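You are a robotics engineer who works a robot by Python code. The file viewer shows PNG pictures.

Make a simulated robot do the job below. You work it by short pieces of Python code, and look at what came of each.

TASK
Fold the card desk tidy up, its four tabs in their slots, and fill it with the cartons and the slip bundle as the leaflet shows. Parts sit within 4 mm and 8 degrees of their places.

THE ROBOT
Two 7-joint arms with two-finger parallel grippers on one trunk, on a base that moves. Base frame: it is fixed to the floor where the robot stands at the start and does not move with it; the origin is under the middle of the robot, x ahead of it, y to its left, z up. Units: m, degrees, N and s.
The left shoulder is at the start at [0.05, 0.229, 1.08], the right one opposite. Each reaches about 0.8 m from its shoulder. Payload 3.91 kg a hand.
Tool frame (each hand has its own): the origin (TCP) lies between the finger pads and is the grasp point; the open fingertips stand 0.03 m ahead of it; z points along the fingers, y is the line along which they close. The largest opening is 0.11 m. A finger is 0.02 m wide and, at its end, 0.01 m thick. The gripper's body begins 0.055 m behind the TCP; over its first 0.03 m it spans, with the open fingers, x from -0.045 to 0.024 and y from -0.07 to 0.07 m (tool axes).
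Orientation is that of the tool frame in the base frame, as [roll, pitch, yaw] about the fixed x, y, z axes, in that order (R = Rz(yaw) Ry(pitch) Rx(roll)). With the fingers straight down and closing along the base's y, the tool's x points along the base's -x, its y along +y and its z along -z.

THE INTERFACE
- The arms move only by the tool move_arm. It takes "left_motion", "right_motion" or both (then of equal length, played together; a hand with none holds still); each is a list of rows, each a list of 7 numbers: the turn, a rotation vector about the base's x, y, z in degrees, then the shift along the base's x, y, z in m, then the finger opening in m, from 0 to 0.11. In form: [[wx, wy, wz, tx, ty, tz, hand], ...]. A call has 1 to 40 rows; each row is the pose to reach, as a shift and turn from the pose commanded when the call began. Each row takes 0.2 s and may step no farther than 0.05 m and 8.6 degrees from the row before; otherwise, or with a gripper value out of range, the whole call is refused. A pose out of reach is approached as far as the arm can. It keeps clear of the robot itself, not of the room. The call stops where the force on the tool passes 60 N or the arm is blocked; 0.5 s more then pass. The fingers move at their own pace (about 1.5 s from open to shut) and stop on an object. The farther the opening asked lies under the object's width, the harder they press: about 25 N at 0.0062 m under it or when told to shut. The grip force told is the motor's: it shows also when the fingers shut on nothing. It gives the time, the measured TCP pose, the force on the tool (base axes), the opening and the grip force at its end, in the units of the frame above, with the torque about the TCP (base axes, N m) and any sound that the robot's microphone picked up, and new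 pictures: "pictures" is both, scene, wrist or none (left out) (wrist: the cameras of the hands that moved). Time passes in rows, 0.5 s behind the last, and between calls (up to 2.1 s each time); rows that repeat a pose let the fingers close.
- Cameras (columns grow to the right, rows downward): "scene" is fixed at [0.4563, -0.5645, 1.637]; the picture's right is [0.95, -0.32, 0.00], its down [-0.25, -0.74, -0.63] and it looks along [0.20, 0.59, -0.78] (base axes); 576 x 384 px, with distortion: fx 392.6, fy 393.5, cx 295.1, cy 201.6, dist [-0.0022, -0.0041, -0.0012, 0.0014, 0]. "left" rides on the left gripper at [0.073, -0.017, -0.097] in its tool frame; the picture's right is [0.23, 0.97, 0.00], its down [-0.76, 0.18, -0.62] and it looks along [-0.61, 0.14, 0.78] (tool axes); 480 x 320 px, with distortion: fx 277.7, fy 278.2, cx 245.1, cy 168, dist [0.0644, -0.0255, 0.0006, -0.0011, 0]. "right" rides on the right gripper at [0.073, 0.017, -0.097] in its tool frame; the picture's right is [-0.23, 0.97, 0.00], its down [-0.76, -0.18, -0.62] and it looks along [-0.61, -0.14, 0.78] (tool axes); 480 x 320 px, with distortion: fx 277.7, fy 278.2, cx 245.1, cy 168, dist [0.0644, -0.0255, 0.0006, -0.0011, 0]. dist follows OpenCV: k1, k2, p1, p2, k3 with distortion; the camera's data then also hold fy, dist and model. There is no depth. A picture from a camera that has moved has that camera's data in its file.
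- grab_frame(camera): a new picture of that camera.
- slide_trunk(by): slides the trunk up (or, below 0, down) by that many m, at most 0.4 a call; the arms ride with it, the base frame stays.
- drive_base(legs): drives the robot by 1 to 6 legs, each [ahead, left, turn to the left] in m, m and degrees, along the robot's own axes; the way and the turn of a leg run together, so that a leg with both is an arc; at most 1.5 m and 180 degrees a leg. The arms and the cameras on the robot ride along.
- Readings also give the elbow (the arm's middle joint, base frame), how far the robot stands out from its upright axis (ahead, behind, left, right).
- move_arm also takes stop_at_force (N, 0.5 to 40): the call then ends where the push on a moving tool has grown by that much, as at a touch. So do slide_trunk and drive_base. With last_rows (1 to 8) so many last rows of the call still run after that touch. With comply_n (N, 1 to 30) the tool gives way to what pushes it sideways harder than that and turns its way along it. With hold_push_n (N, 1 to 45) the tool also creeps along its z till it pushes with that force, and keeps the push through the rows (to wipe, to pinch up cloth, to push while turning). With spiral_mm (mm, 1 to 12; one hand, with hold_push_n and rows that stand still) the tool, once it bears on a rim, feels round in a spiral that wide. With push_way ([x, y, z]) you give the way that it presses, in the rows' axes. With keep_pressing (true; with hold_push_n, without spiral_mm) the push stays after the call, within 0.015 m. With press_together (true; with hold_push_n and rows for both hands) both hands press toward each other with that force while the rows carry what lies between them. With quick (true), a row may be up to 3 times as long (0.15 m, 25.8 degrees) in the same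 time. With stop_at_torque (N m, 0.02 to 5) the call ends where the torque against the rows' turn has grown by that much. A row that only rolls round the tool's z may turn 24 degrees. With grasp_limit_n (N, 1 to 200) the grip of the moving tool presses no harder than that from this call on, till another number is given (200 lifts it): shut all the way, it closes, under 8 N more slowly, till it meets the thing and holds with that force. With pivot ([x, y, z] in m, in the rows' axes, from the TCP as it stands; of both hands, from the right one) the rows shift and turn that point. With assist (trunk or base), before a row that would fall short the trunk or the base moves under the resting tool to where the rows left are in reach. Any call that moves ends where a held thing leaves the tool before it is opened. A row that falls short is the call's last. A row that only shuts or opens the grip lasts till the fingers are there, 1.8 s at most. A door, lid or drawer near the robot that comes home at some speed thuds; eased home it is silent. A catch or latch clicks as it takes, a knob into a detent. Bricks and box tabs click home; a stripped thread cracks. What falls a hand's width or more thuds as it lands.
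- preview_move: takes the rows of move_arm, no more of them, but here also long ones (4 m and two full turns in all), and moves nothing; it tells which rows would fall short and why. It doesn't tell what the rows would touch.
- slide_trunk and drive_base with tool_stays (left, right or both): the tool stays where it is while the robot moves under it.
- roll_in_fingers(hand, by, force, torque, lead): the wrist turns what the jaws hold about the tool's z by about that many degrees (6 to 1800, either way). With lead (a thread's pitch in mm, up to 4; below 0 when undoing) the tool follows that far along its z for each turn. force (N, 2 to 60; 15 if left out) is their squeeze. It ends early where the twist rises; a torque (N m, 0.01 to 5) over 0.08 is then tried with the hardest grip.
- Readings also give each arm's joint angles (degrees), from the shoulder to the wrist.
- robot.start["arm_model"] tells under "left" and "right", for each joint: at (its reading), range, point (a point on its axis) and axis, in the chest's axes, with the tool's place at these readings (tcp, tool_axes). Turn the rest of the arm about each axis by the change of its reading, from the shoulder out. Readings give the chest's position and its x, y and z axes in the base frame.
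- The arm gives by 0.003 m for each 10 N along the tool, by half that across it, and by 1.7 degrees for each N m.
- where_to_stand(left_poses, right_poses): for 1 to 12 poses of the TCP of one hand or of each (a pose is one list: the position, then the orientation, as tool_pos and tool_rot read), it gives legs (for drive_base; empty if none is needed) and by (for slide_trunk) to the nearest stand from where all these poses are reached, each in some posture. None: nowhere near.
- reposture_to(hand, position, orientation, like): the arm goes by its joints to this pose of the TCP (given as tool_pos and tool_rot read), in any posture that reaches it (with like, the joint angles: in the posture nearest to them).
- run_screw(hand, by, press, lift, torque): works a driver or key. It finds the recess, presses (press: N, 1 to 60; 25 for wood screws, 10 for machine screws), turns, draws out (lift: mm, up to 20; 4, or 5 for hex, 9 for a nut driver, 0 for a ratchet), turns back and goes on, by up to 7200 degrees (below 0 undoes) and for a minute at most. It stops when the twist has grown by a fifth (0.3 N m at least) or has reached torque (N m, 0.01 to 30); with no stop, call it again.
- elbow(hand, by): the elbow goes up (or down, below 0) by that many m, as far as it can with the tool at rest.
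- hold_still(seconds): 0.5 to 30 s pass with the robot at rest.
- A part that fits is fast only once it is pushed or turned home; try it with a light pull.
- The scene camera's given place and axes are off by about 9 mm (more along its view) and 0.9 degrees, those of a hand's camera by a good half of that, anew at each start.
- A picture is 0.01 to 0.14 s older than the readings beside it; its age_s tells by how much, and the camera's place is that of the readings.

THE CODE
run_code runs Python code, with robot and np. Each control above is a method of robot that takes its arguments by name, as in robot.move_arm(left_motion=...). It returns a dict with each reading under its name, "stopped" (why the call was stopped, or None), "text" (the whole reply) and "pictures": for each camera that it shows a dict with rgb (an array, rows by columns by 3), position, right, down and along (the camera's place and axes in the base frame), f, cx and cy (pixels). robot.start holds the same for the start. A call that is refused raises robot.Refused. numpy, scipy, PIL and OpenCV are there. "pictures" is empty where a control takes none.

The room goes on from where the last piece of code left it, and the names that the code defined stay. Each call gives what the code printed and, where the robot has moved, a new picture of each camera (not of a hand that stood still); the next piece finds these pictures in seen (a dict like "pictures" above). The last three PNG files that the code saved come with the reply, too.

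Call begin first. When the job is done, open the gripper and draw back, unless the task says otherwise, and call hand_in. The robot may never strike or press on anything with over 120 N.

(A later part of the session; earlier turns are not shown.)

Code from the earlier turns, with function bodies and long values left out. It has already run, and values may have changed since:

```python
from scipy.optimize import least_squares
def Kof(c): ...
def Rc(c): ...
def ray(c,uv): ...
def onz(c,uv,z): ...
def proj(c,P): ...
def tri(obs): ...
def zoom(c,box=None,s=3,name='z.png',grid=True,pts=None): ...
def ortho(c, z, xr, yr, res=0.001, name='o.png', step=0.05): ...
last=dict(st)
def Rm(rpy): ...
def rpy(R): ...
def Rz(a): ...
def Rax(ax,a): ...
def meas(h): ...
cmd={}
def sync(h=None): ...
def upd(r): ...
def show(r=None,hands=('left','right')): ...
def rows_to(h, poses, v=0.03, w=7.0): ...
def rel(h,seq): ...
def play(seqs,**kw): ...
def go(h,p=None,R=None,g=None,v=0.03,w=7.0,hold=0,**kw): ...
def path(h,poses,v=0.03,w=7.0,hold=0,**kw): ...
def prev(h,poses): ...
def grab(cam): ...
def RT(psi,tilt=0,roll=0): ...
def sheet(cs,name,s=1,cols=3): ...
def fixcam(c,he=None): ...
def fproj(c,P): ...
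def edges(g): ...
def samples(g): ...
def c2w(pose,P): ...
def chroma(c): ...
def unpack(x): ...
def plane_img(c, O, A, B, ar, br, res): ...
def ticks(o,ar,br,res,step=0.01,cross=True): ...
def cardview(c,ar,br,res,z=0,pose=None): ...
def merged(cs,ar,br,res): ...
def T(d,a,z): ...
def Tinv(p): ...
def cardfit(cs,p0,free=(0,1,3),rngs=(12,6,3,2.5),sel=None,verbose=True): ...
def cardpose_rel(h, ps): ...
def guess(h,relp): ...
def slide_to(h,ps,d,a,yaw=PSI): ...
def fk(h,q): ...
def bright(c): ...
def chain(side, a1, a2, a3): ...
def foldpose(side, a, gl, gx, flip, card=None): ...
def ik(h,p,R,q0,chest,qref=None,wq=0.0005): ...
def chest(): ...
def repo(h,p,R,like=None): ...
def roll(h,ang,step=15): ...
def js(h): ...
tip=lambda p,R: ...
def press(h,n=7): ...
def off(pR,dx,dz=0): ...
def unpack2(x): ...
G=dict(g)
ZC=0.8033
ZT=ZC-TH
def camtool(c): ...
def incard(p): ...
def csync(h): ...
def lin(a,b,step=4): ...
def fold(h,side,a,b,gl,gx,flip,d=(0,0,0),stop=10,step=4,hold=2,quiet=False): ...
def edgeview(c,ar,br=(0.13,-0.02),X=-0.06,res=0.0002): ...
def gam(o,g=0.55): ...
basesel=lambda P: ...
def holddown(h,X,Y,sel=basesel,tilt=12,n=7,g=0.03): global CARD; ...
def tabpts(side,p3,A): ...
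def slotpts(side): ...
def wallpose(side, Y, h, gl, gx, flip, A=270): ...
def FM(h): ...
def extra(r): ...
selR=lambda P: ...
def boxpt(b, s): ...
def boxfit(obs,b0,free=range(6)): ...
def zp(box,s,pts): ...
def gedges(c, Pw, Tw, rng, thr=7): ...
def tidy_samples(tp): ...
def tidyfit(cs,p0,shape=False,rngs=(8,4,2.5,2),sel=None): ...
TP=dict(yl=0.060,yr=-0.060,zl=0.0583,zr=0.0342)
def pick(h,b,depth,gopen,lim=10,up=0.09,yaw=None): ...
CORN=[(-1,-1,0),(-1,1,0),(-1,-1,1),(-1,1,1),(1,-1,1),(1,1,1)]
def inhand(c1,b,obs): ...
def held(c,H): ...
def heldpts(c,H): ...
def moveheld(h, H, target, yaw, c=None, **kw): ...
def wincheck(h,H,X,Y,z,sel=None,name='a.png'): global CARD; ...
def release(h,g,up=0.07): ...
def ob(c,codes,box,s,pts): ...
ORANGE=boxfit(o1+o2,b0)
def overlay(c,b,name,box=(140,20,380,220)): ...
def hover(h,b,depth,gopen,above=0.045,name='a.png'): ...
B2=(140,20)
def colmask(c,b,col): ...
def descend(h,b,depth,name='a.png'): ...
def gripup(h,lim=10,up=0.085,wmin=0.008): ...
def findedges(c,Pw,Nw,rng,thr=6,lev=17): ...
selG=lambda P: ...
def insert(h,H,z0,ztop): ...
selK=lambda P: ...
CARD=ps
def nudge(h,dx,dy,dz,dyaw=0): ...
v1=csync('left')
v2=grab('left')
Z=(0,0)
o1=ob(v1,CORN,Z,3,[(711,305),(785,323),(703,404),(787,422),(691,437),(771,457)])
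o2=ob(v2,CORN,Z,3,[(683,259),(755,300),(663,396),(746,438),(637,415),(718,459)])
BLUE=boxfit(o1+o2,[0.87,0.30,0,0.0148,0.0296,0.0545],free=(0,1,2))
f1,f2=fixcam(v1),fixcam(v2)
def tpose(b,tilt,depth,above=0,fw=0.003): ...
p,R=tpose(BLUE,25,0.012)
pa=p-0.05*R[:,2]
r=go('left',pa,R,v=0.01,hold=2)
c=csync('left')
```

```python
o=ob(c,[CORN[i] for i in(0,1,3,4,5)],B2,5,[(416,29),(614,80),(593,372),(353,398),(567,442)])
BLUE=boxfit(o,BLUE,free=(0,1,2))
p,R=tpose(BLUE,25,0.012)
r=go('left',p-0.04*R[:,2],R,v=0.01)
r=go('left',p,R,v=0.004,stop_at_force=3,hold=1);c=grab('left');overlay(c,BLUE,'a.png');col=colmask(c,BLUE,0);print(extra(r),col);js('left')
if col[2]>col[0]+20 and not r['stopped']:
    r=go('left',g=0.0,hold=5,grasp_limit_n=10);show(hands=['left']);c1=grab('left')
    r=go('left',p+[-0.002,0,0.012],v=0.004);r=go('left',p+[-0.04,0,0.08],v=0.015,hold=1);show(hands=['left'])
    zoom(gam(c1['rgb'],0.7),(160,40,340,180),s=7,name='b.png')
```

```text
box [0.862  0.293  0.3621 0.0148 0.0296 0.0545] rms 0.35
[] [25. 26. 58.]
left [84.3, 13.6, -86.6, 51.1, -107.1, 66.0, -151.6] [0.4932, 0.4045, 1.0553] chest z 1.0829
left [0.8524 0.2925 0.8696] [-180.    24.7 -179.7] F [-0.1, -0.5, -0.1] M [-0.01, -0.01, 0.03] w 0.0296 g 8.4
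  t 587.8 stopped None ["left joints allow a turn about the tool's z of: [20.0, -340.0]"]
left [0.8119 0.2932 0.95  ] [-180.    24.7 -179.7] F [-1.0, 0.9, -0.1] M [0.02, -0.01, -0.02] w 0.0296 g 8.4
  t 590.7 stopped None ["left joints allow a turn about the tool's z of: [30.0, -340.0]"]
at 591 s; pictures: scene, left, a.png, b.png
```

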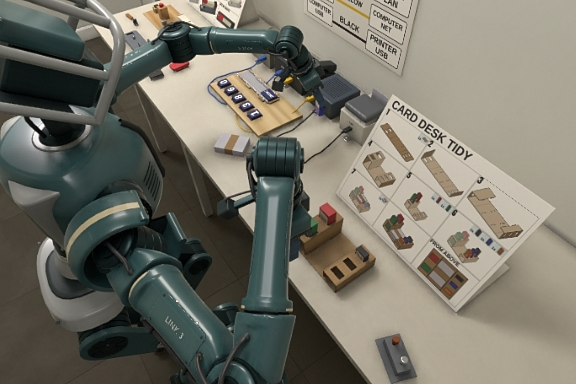

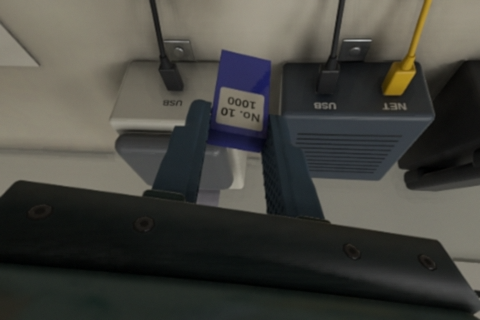

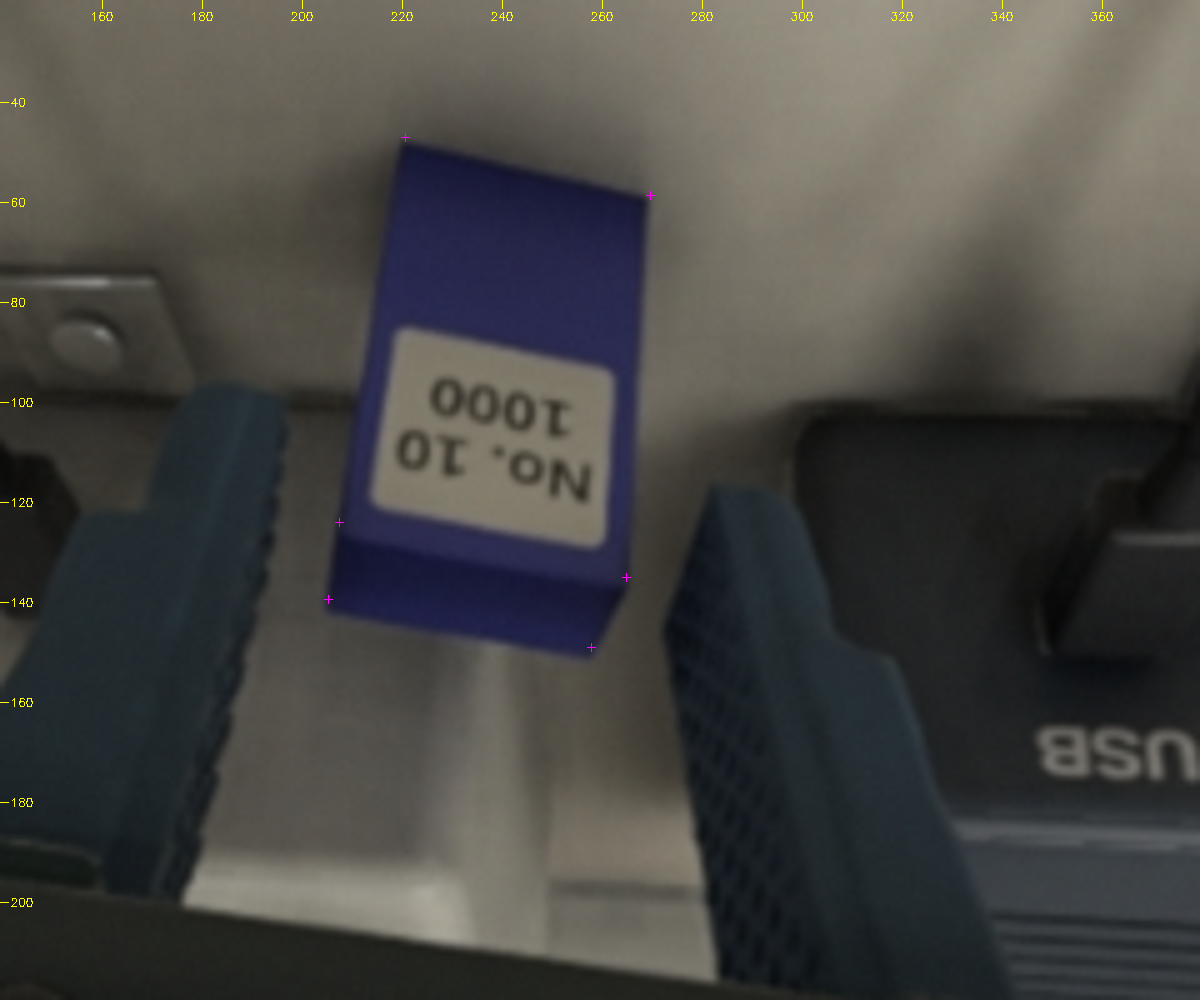

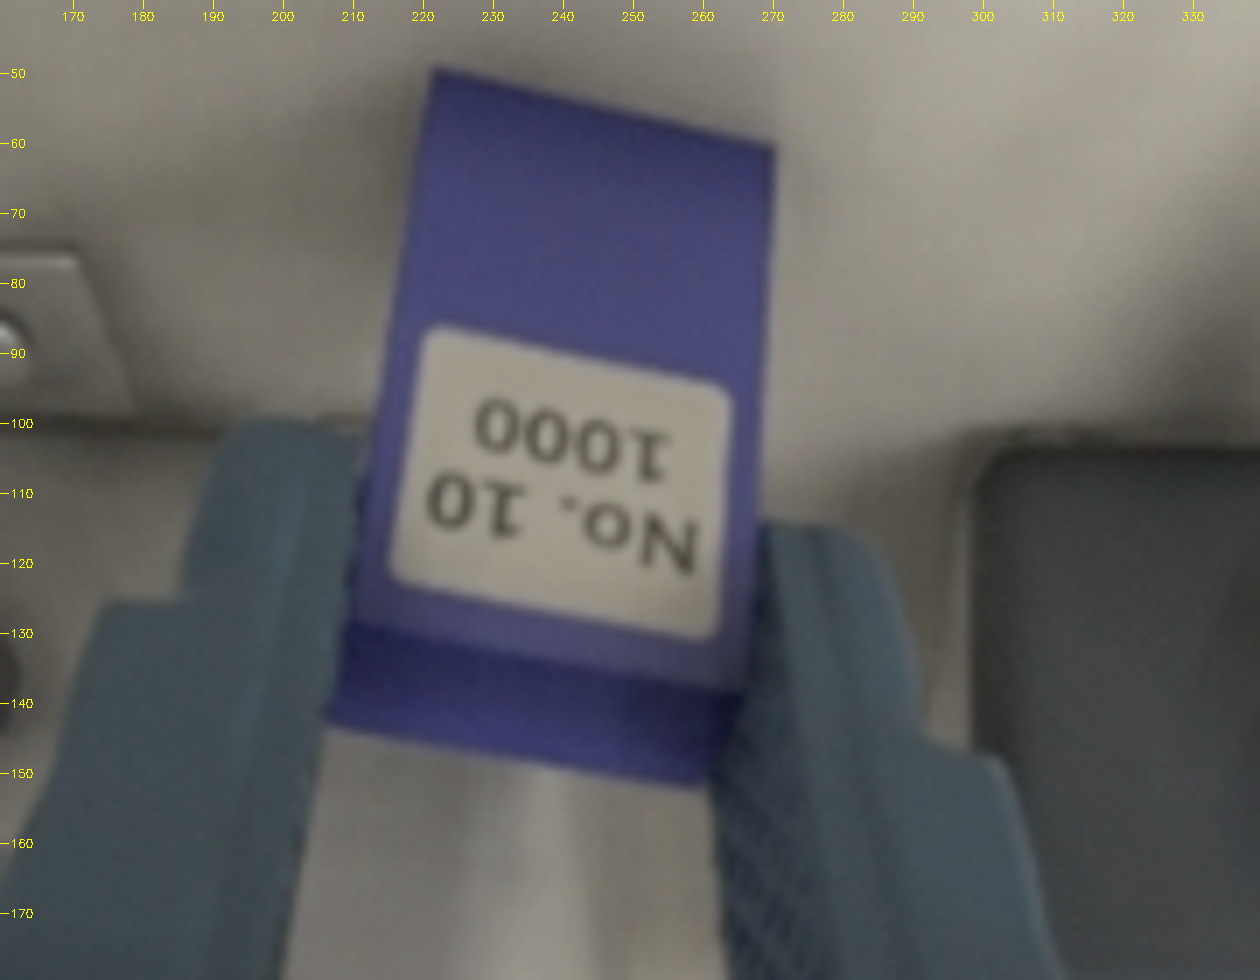

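```python
B4=(160,40)
obsB=list(zip(CORN,zp(B4,7,[(433,66),(777,145),(345,621),(745,691),(325,724),(709,790)])))
H=inhand(c1,BLUE,obsB)
fB_=fixcam(c1)
def rs(x): 
    b=np.r_[x[:3],BLUE[3:]];return np.concatenate([fproj(fB_,boxpt(b,s)+[0,0,x[3]])[0]-uv for s,uv in obsB])
s=least_squares(rs,np.r_[H['b'][:3],0],x_scale=[1e-3,1e-3,1,1e-3]);print(s.x,np.sqrt(np.mean(s.fun**2)))
p,R=cmd['left']
r=go('left',(0.68,0.25,1.0),Rz(14)@R)
r=upd(robot.drive_base(legs=[[-0.005,-0.22,0]]));sync();print(r['stopped'],r['robot x, y, heading'],extra(r));show(hands=['left'])
W=(0,TP['yr'])
r=moveheld('left',H,c2w(CARD,[W[0],W[1],0.125]),CARD[3],hold=1);js('left')
r=moveheld('left',H,c2w(CARD,[W[0],W[1],0.06]),CARD[3],v=0.015,hold=2)
selB=lambda P:(P[:,1]<0)&(P[:,0]<-0.005)
c=grab('left');ps=tidyfit([c],CARD,sel=selB)
zoom(gam(c['rgb'],0.7),s=3,name='b.png',pts=fproj(fixcam(c),c2w(ps,tidy_samples(TP)[0])))
```

```text
box [0.8636 0.2943 1.7236 0.0148 0.0296 0.0545] rms 0.96
[0.8607 0.294  1.5864 0.0024] 0.4757496716871101
None [0.243, -0.1614, 12.0] []
left [0.7216 0.0332 0.9998] [ 179.9   25.1 -165.7] F [-0.3, 0.0, -0.6] M [0.03, -0.02, 0.02] w 0.0296 g 8.1
  t 595.5 stopped None []
left [100.7, -6.1, -84.7, 84.8, -104.6, 96.6, -87.5] [0.554, 0.0799, 1.1441] chest z 1.0825
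tidy [ 0.6961 -0.1251  0.8033 15.8069]  n 5 med 0.2
at 600 s; pictures: scene, right, left, b.png
```

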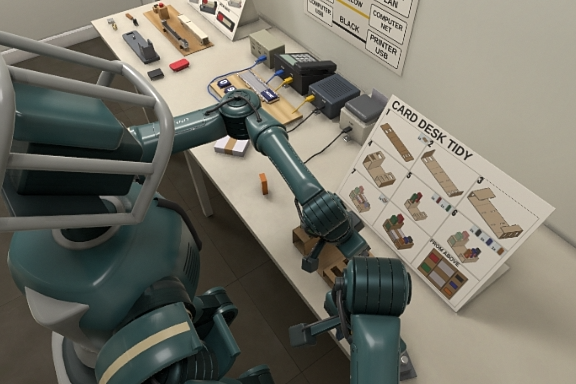

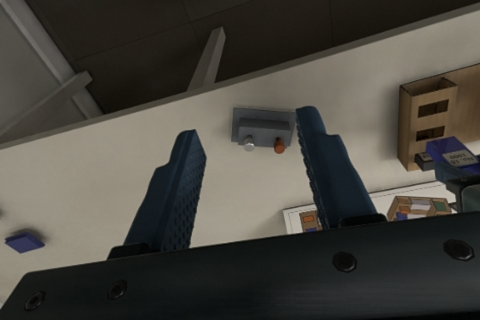

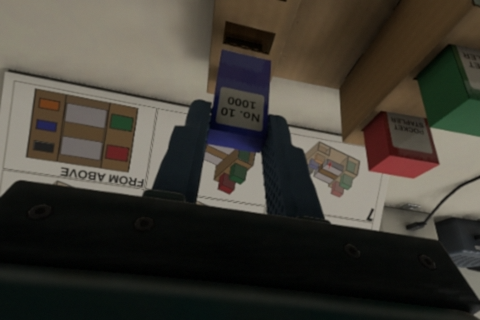

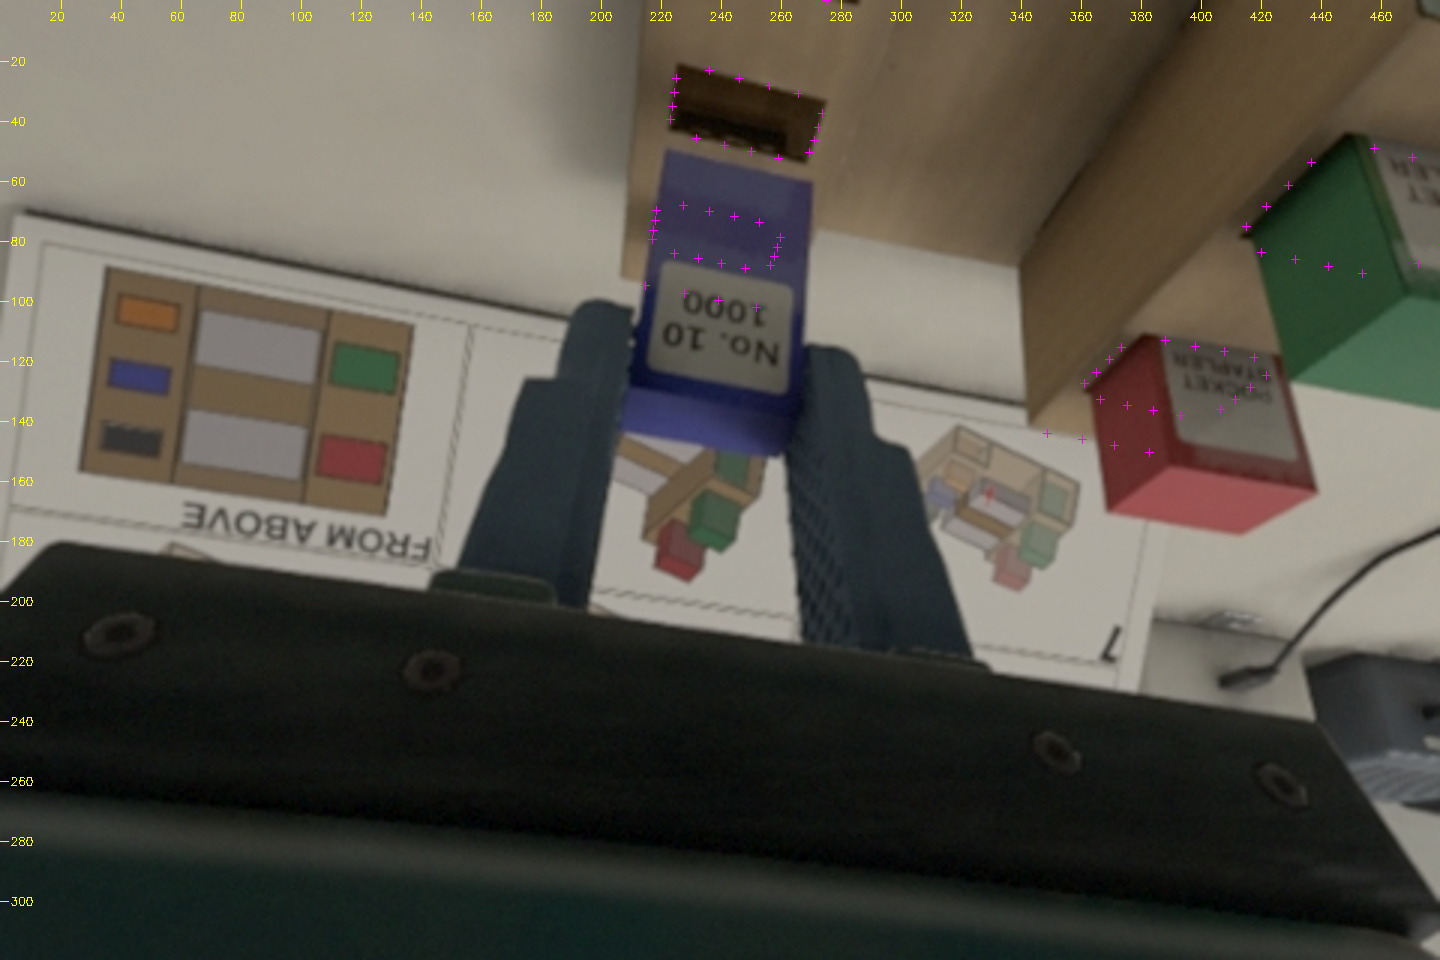

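```python
r=moveheld('left',H,c2w(CARD,[-0.0185,W[1],0.044]),CARD[3],v=0.005,hold=1)
p0=cmd['left'][0].copy()
r=go('left',p0-[0,0,0.018],v=0.0008,stop_at_force=2.2);print(extra(r),meas('left')[0]-p0)
c=grab('left');print('held by old model',incard(held(c,H)[0]))
selB=lambda P:(P[:,1]<0)&(P[:,0]<-0.025)
zoom(gam(c['rgb'],0.7),(160,0,340,140),s=7,name='b.png',pts=fproj(fixcam(c),c2w(CARD,tidy_samples(TP)[0])))
```

```text
['heard: click, click', "stopped in row 15 (left hand): the force on the tool changed by as much as was asked; the commanded pose now lies on the row's line, as far along as the tool got"] [-0.0014  0.0007 -0.0093]
held by old model [-0.0189 -0.0608  0.0343]
at 605 s; pictures: scene, left, b.png
```

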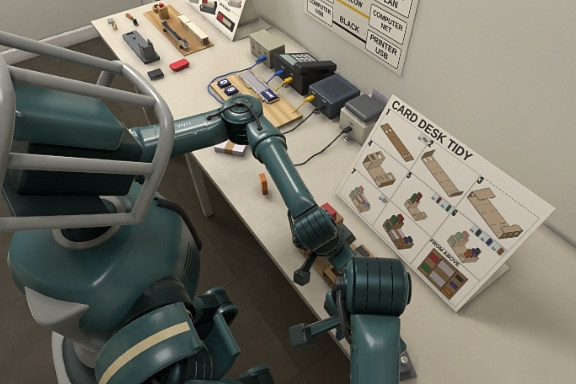

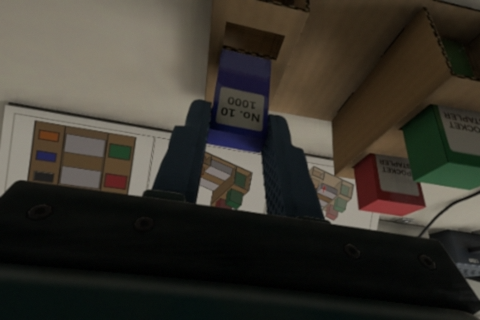

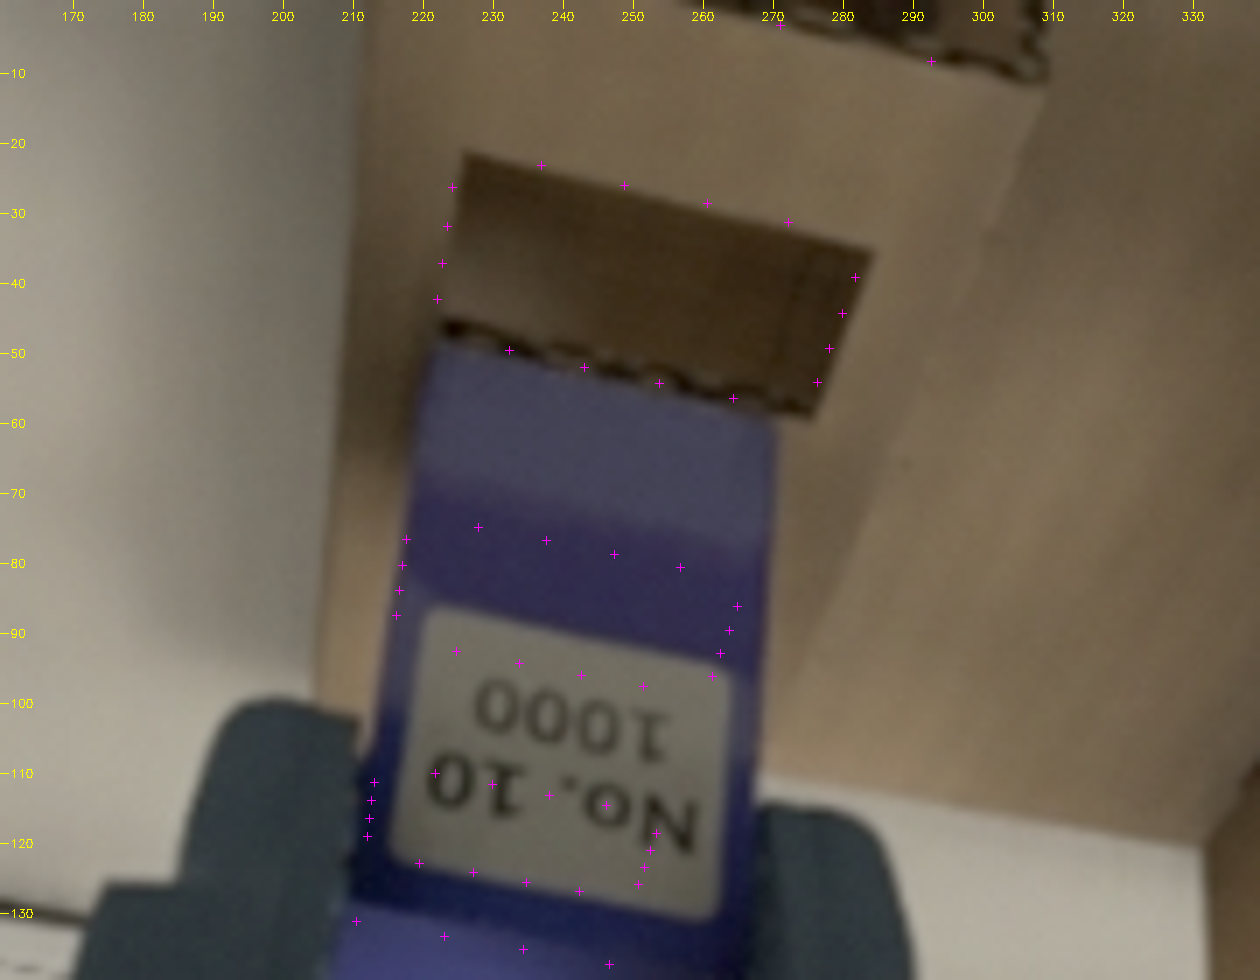

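```python
f=fixcam(c);zt=ZC+0.0342
q=np.array([incard(p) for p in onz(f,zp((160,0),7,[(465,151),(876,252),(812,421),(433,346),(777,425)]),zt)]);print(q)
pT=cmd['left'][0].copy()
for k in range(2):
    r=go('left',pT+[0,0,0.004],v=0.001,hold=3);print('up',extra(r));cu=grab('left')
    r=go('left',pT-[0,0,0.004],v=0.0008,stop_at_force=2.2);print('down',extra(r),(meas('left')[0]-pT).round(4))
cr=grab('right')
zoom(gam(cu['rgb'],0.7),(160,0,340,140),s=7,name='a.png');zoom(gam(cr['rgb'],0.7),(380,50,480,200),s=7,name='b.png')
```

```text
[[-0.0453 -0.0754  0.0342]
 [-0.0447 -0.0431  0.0342]
 [-0.0279 -0.0433  0.0342]
 [-0.0273 -0.0759  0.0342]
 [-0.0268 -0.0461  0.0342]]
up []
down ["stopped in row 7 (left hand): the force on the tool changed by as much as was asked; the commanded pose now lies on the row's line, as far along as the tool got"] [ 0.0013 -0.0008  0.0007]
up []
down ["stopped in row 7 (left hand): the force on the tool changed by as much as was asked; the commanded pose now lies on the row's line, as far along as the tool got"] [-0.0003  0.0008  0.0008]
at 612 s; pictures: scene, a.png, b.png
```

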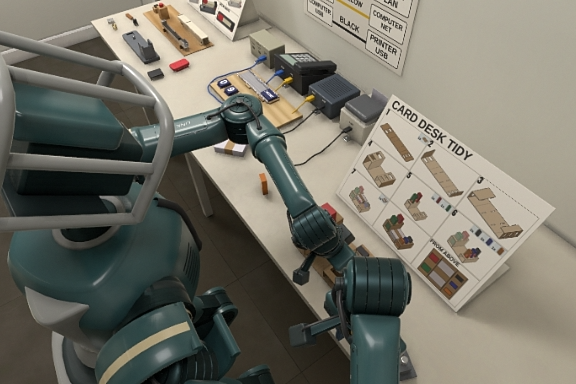

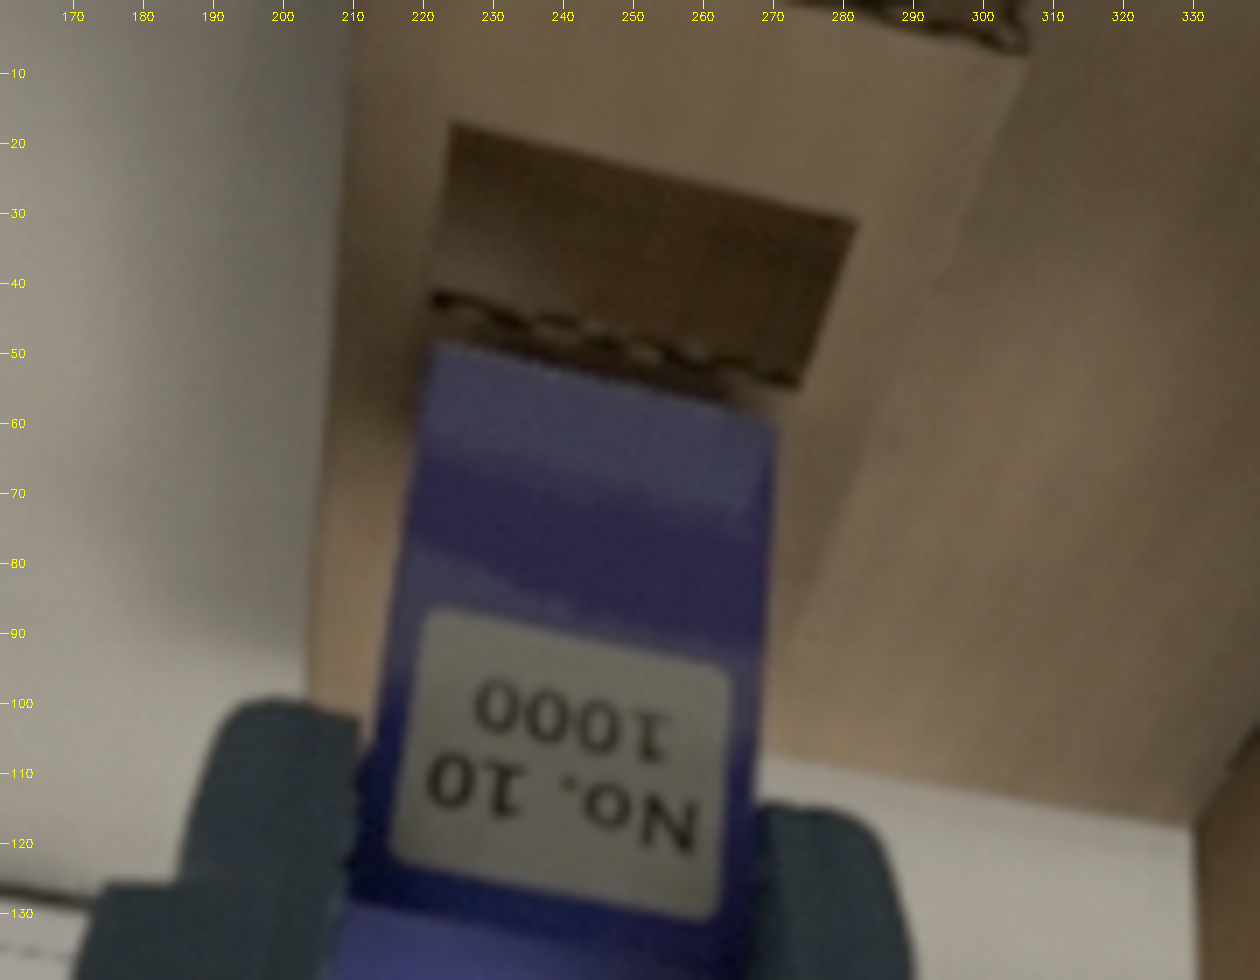

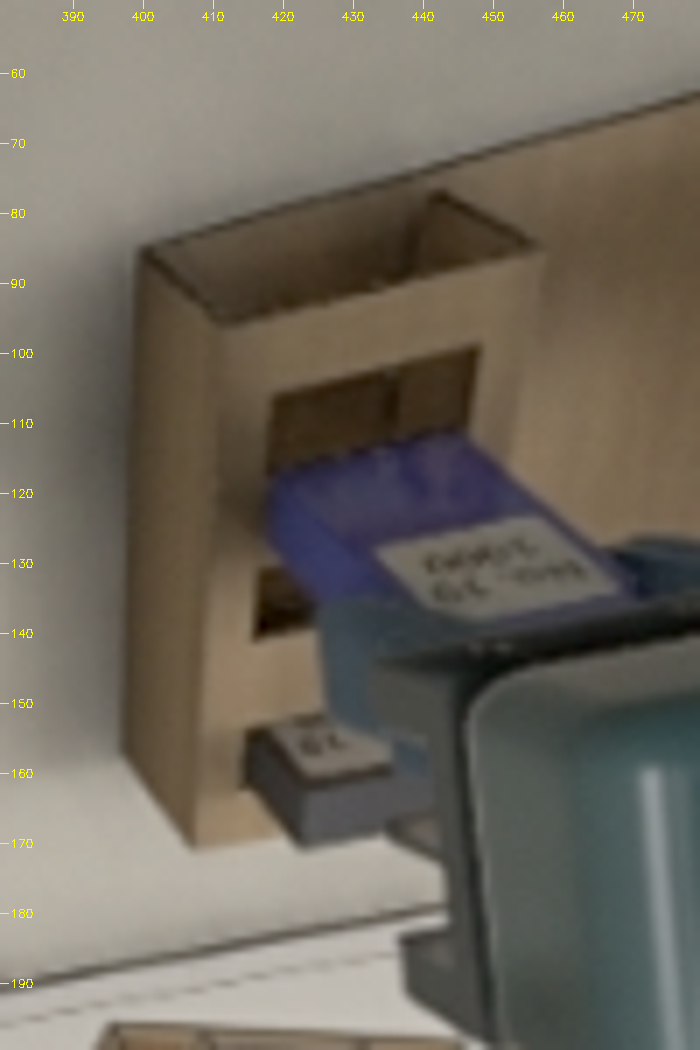

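```python
c=grab('left');zoom(gam(c['rgb'],0.6),(200,0,320,80),s=11,name='a.png')
```

```text
at 612 s; pictures: a.png
```

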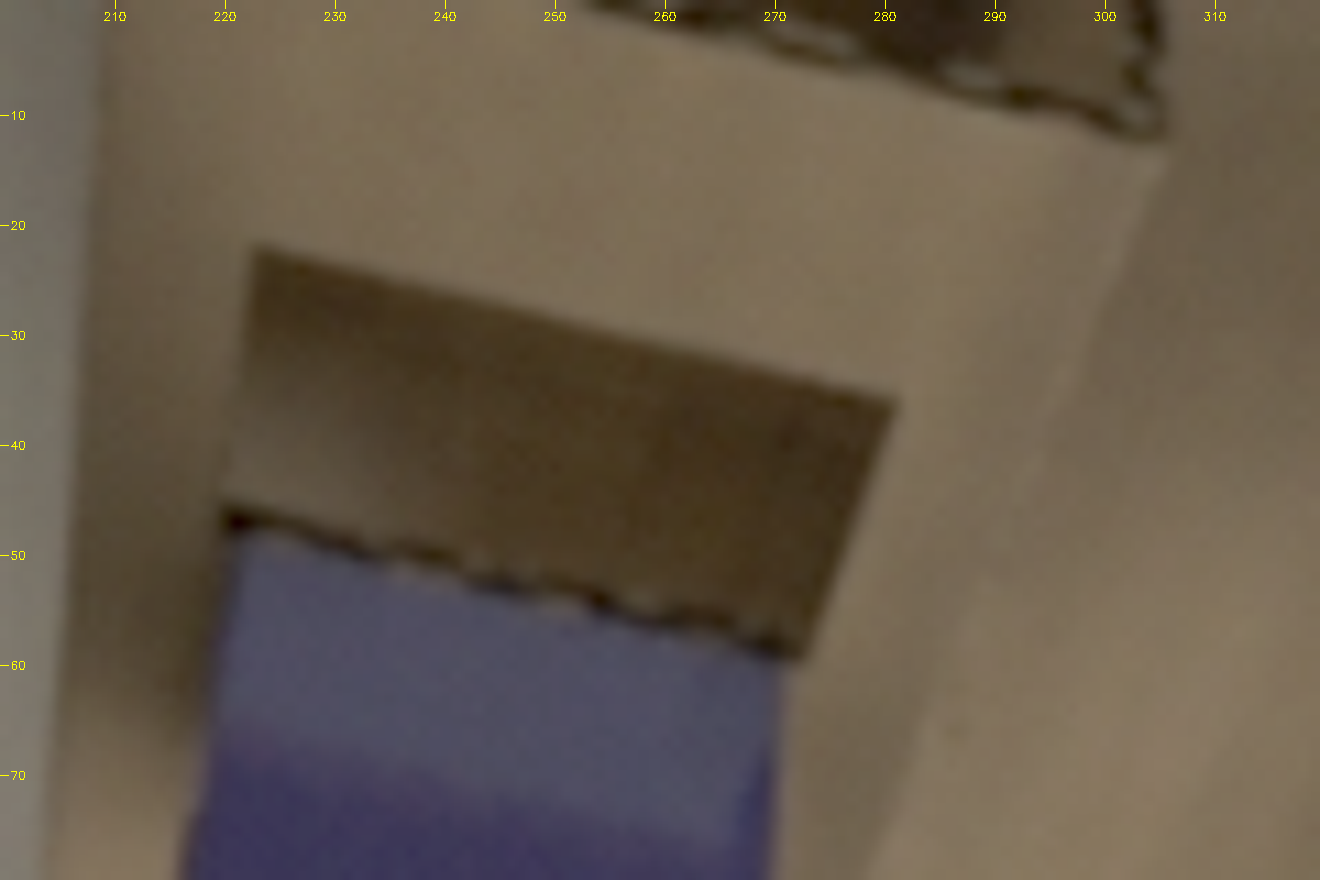

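```python
f=fixcam(c)
wq=np.array([incard(p) for p in onz(f,zp((200,0),11,[(252,243),(901,397),(803,662),(216,533)]),zt)])
cq=np.array([incard(p) for p in onz(f,[(221.4,48.9),(270.5,60.2)],zt)]);print(wq,cq)
d=wq.mean(0)+[G['Rv'],0,0]-(cq.mean(0)+[0.0074,0,0]);print('shift',d)
# re-anchor the in-hand model on this contact
pc=c2w(CARD,cq.mean(0)+[0.0074,0,0]);H['p']=(pc-f['position'])@Rc(f)
nudge('left',0,0,0.0025);nudge('left',d[0],d[1],0)
c=grab('left');f=fixcam(c)
zoom(gam(c['rgb'],0.6),(200,0,320,80),s=11,name='a.png')
cr=grab('right');zoom(gam(cr['rgb'],0.7),(380,50,480,200),s=7,name='b.png')
```

```text
[[-0.047  -0.0749  0.0342]
 [-0.0467 -0.0427  0.0342]
 [-0.03   -0.043   0.0342]
 [-0.0303 -0.075   0.0342]] [[-0.03   -0.0736  0.0342]
 [-0.0294 -0.044   0.0342]]
shift [ 0.0208 -0.0001  0.    ]
at 615 s; pictures: scene, left, a.png, b.png
```

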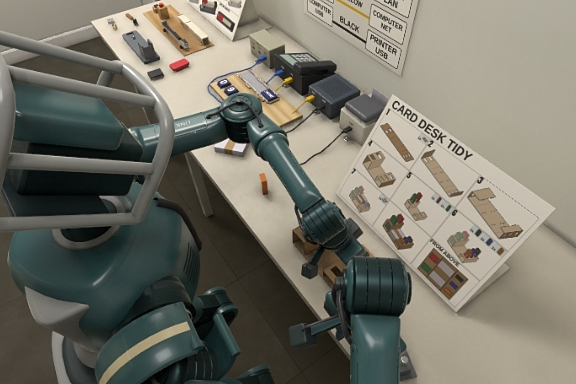

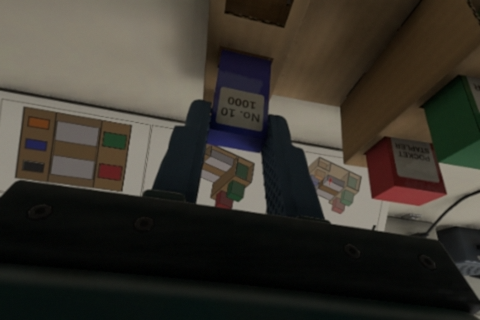

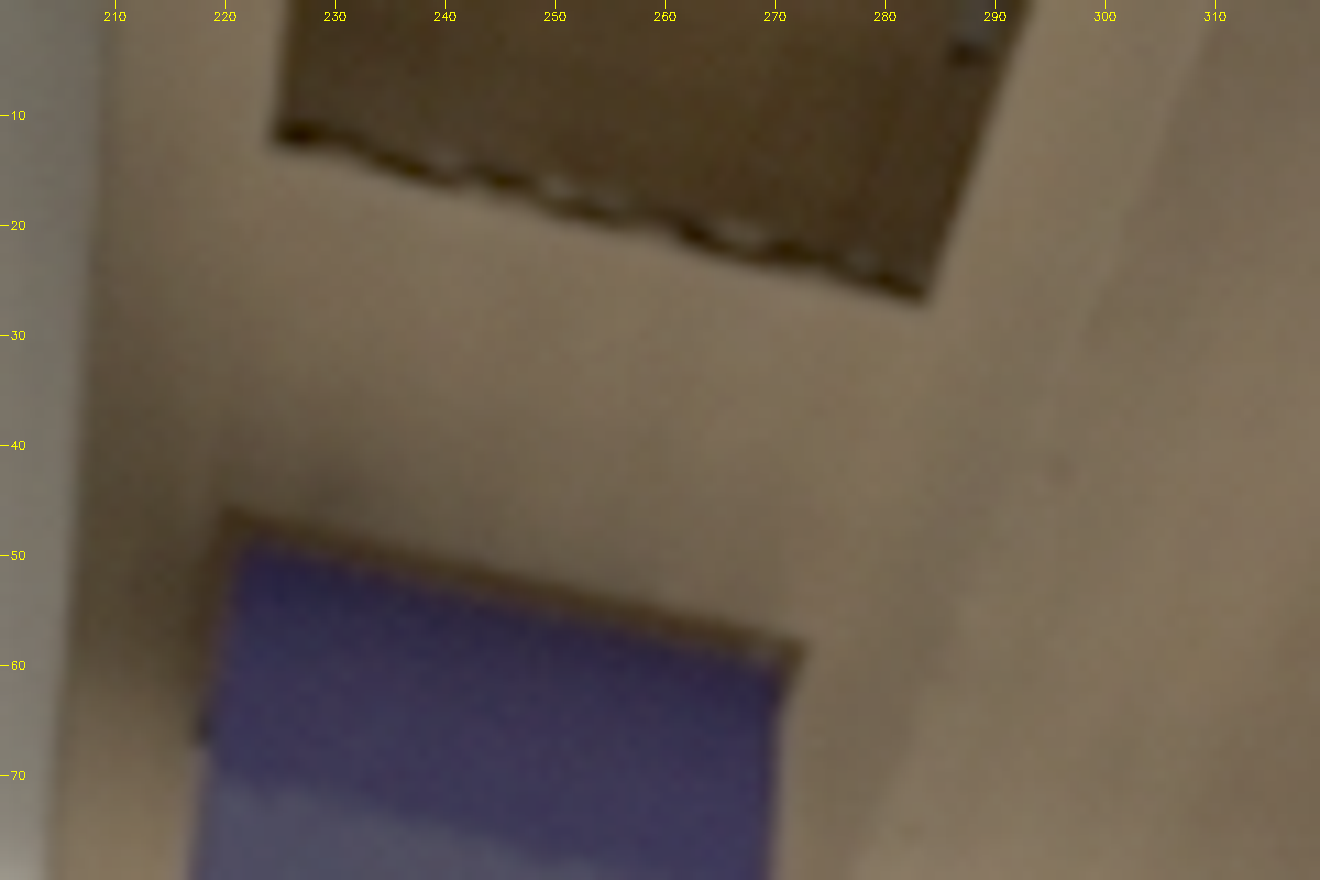

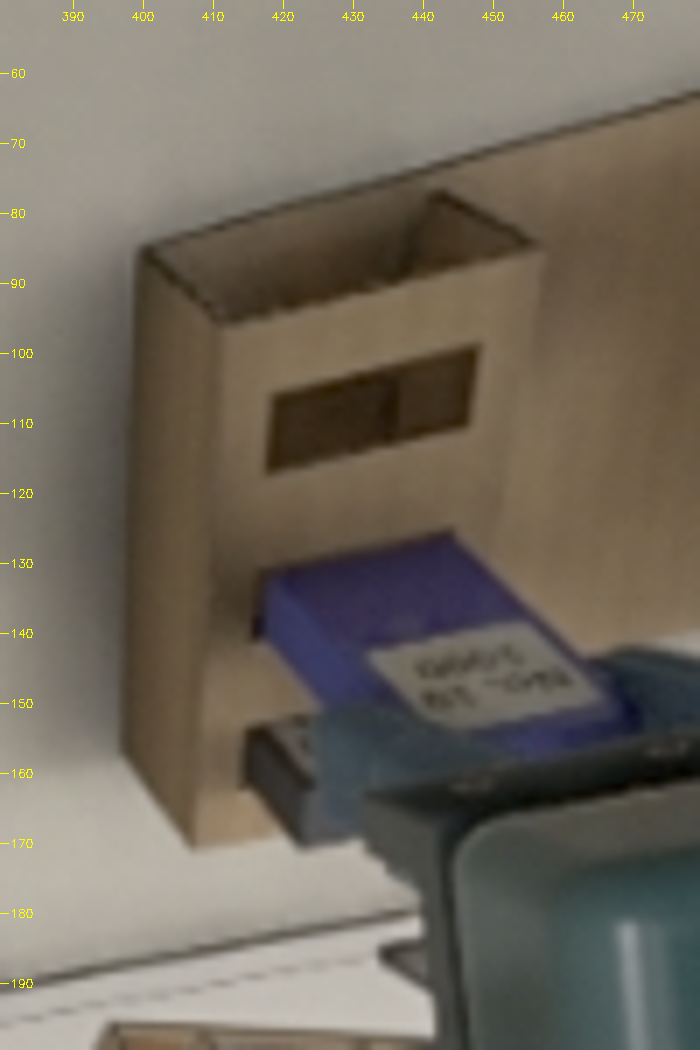

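```python
import inspect
e=insert('left',H,0.0367,TP['zr'])
print(e)
if abs(e[2])<0.003:
    release('left',0.042,up=0.12)
```

```text
F [ 0.1 -0.2  0. ] M [-0.03  0.01  0.02] []
F [-0.5 -0.6 -0.7] M [-0.02 -0.04  0.  ] []
F [-0.8  0.1 -0.1] M [-0.02 -0.02  0.  ] ["stopped in row 9 (left hand): the force on the tool changed by as much as was asked; the commanded pose now lies on the row's line, as far along as the tool got"]
bottom [-0.0004 -0.0598 -0.0009]
[-0.0004 -0.0598 -0.0009]
[]
at 626 s; pictures: scene, left, b.png
```

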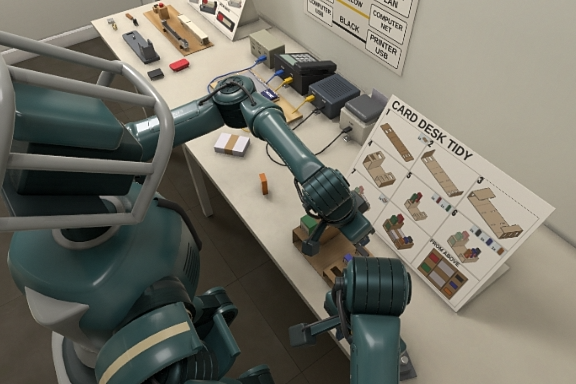

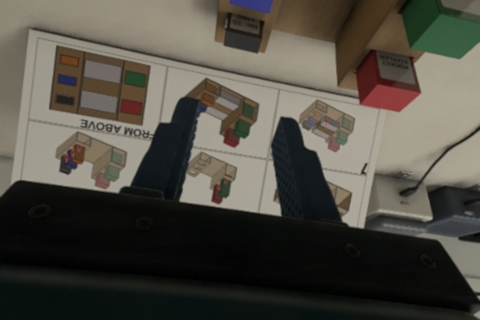

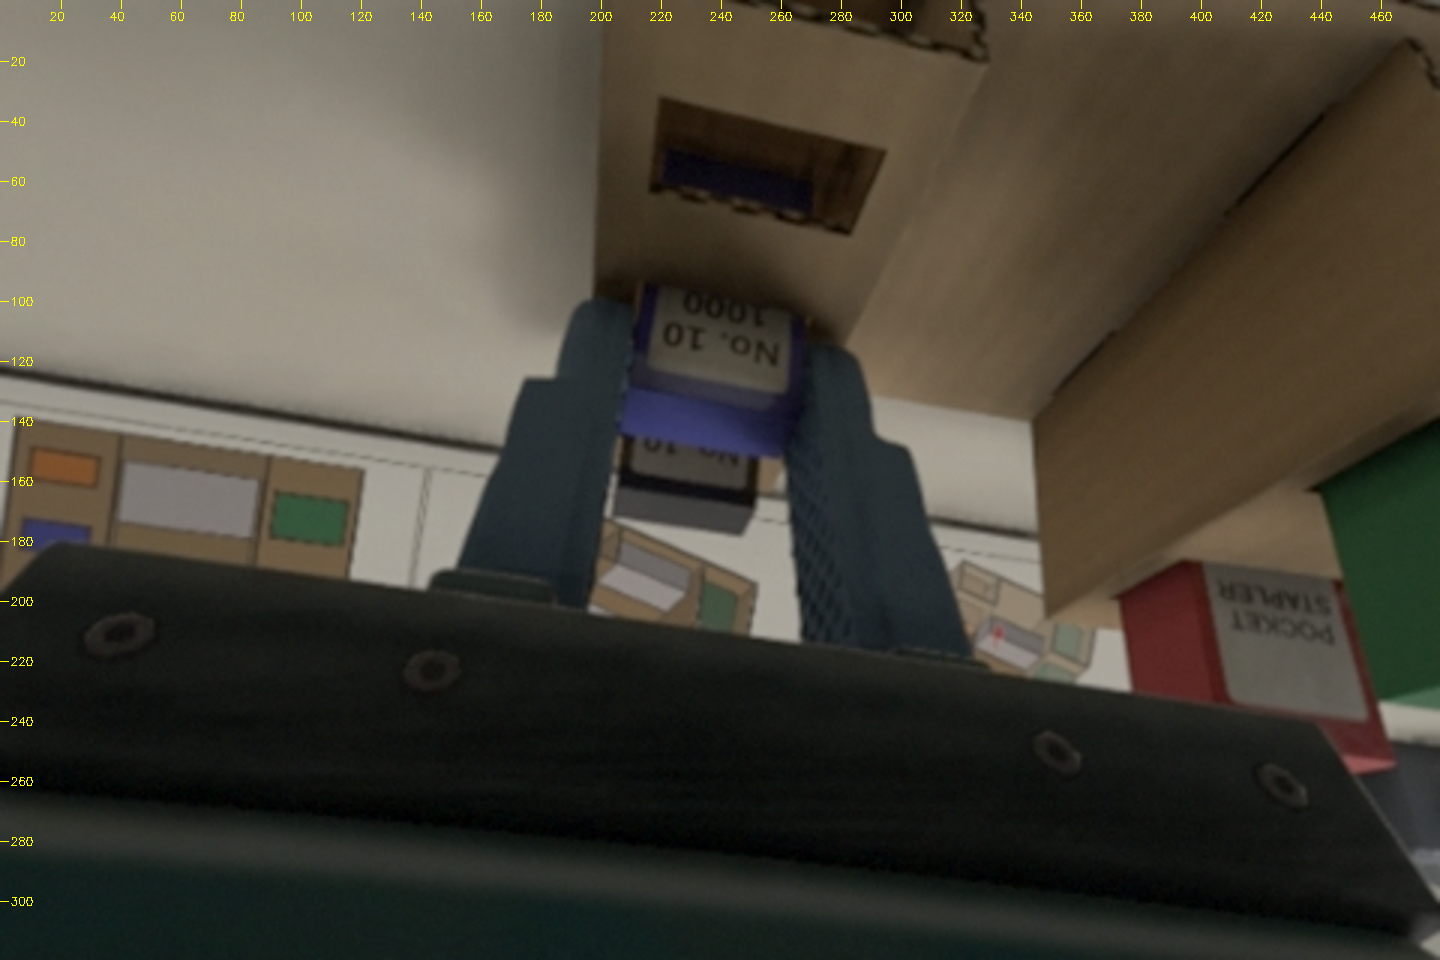

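```python
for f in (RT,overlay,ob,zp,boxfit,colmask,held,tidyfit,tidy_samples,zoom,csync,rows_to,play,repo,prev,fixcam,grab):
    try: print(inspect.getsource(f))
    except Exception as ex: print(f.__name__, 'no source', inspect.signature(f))
print(cmd['left'],CARD,TP,G)
js()
show()
```

```text
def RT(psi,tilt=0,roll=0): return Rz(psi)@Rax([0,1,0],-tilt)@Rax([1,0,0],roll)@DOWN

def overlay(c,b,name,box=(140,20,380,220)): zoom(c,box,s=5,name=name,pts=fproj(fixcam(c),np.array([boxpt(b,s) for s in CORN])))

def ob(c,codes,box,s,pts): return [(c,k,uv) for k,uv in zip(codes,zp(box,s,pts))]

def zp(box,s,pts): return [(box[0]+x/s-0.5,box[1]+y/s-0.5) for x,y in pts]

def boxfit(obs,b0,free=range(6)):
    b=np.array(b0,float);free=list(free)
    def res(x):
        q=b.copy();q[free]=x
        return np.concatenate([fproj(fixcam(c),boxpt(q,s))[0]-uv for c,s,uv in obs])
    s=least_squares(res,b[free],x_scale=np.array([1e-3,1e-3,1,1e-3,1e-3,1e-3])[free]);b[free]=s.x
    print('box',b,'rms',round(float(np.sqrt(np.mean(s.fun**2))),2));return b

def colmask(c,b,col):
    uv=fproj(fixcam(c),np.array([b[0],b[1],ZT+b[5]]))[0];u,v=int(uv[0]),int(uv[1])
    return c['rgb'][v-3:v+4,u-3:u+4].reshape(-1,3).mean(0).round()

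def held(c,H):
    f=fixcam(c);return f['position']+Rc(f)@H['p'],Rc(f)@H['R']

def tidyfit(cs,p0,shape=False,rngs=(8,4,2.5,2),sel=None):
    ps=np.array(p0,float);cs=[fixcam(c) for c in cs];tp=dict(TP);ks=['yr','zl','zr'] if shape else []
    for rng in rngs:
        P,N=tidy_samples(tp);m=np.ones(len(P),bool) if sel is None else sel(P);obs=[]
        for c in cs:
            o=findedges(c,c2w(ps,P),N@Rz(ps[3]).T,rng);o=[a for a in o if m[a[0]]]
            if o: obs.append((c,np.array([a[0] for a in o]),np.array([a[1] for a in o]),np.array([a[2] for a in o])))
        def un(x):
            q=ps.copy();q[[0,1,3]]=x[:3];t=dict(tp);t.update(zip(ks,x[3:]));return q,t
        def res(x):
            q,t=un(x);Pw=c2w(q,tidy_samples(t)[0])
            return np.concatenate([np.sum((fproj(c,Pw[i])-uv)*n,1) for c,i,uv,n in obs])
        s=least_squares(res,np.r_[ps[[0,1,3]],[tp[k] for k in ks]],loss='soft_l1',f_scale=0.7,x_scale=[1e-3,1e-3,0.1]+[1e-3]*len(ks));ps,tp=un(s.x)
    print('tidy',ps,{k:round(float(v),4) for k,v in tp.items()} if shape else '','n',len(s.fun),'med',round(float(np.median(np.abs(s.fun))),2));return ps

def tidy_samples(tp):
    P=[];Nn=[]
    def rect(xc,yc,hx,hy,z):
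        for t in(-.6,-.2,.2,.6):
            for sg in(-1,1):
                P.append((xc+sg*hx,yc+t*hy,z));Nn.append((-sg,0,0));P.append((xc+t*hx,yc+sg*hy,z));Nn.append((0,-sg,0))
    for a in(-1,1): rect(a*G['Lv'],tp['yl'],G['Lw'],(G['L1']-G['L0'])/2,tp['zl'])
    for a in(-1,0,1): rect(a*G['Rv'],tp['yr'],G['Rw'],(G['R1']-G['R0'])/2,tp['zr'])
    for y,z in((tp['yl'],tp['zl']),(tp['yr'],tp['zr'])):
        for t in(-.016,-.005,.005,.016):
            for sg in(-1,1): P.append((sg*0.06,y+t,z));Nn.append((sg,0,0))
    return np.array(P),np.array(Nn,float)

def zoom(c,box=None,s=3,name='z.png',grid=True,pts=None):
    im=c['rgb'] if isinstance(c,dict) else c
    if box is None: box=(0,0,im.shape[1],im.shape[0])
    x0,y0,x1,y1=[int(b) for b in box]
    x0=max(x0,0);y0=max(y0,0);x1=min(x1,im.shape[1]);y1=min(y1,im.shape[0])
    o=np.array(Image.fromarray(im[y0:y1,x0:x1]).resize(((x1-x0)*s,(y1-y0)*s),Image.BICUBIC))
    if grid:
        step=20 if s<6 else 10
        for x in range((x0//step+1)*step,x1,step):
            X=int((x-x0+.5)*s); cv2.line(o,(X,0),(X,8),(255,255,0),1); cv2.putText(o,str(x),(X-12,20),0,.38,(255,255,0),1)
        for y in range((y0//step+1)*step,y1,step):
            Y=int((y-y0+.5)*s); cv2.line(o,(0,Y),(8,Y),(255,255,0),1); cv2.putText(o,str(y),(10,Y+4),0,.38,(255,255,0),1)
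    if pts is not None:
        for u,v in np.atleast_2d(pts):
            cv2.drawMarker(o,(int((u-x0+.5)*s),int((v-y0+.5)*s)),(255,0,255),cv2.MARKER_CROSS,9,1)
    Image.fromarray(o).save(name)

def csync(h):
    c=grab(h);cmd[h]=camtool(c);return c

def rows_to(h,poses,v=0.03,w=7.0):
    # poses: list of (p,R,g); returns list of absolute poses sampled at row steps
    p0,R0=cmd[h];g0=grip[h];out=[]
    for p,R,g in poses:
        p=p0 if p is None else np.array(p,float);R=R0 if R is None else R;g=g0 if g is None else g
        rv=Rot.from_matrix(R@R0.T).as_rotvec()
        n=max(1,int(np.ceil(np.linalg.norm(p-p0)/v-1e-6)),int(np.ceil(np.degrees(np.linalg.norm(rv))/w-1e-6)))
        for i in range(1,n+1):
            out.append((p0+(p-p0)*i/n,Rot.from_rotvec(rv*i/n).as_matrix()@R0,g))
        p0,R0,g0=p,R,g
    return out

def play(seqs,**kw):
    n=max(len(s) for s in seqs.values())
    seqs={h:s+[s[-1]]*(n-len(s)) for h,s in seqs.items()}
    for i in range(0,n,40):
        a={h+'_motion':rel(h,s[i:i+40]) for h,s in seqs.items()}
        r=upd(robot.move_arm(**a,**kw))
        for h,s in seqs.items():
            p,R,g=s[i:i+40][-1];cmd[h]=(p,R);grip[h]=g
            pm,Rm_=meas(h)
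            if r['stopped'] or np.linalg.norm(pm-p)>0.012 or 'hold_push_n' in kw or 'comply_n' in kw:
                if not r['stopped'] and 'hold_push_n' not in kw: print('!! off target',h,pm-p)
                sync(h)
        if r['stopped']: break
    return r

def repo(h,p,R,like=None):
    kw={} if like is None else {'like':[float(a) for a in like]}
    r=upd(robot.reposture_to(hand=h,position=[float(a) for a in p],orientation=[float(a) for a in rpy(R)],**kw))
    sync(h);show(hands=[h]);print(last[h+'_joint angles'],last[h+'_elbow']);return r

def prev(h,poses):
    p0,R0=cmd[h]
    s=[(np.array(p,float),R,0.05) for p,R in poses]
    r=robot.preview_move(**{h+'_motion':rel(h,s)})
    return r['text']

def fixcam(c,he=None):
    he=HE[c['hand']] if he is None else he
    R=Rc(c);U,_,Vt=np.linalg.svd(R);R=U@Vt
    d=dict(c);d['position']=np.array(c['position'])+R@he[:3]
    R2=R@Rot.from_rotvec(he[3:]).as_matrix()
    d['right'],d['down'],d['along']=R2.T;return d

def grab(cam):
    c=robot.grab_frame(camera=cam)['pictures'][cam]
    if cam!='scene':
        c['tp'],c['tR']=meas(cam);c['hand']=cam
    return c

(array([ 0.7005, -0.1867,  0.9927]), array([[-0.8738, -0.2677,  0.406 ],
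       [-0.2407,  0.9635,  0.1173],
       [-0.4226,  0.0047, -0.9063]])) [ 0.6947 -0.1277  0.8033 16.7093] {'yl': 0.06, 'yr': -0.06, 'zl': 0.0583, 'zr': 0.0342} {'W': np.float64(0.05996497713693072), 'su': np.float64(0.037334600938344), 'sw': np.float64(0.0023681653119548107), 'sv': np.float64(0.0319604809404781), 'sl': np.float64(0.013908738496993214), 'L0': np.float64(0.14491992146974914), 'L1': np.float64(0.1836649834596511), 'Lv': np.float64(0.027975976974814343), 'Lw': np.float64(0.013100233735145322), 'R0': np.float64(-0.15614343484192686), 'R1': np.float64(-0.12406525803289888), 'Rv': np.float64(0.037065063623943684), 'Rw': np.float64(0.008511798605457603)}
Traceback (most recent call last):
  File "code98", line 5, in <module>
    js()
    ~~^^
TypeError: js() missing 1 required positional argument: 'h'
at 626 s; pictures: none, as the robot has not moved
```

```python
print(ORANGE,last['left_joint angles'])
R=RT(ORANGE[2]);p=np.array([ORANGE[0],ORANGE[1],1.0])
print(prev('left',[(cmd['left'][0]+[0,0,0.01],cmd['left'][1]),(p,R),([ORANGE[0],ORANGE[1],0.87],R)]))
r=go('left',p,R,g=0.056,v=0.025,w=4);print(extra(r))
c=hover('left',ORANGE,0.015,0.056,above=0.04);print(last['left_joint angles'])
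```

```text
[ 0.5952  0.1256 -2.5226  0.0151  0.0301  0.0538] [101.4, -6.3, -86.7, 84.8, -103.8, 95.2, -86.5]
every row is in reach
[]
[]
[84.8, 53.3, -80.8, 117.0, -90.5, 95.8, -131.1]
at 630 s; pictures: scene, left, a.png
```

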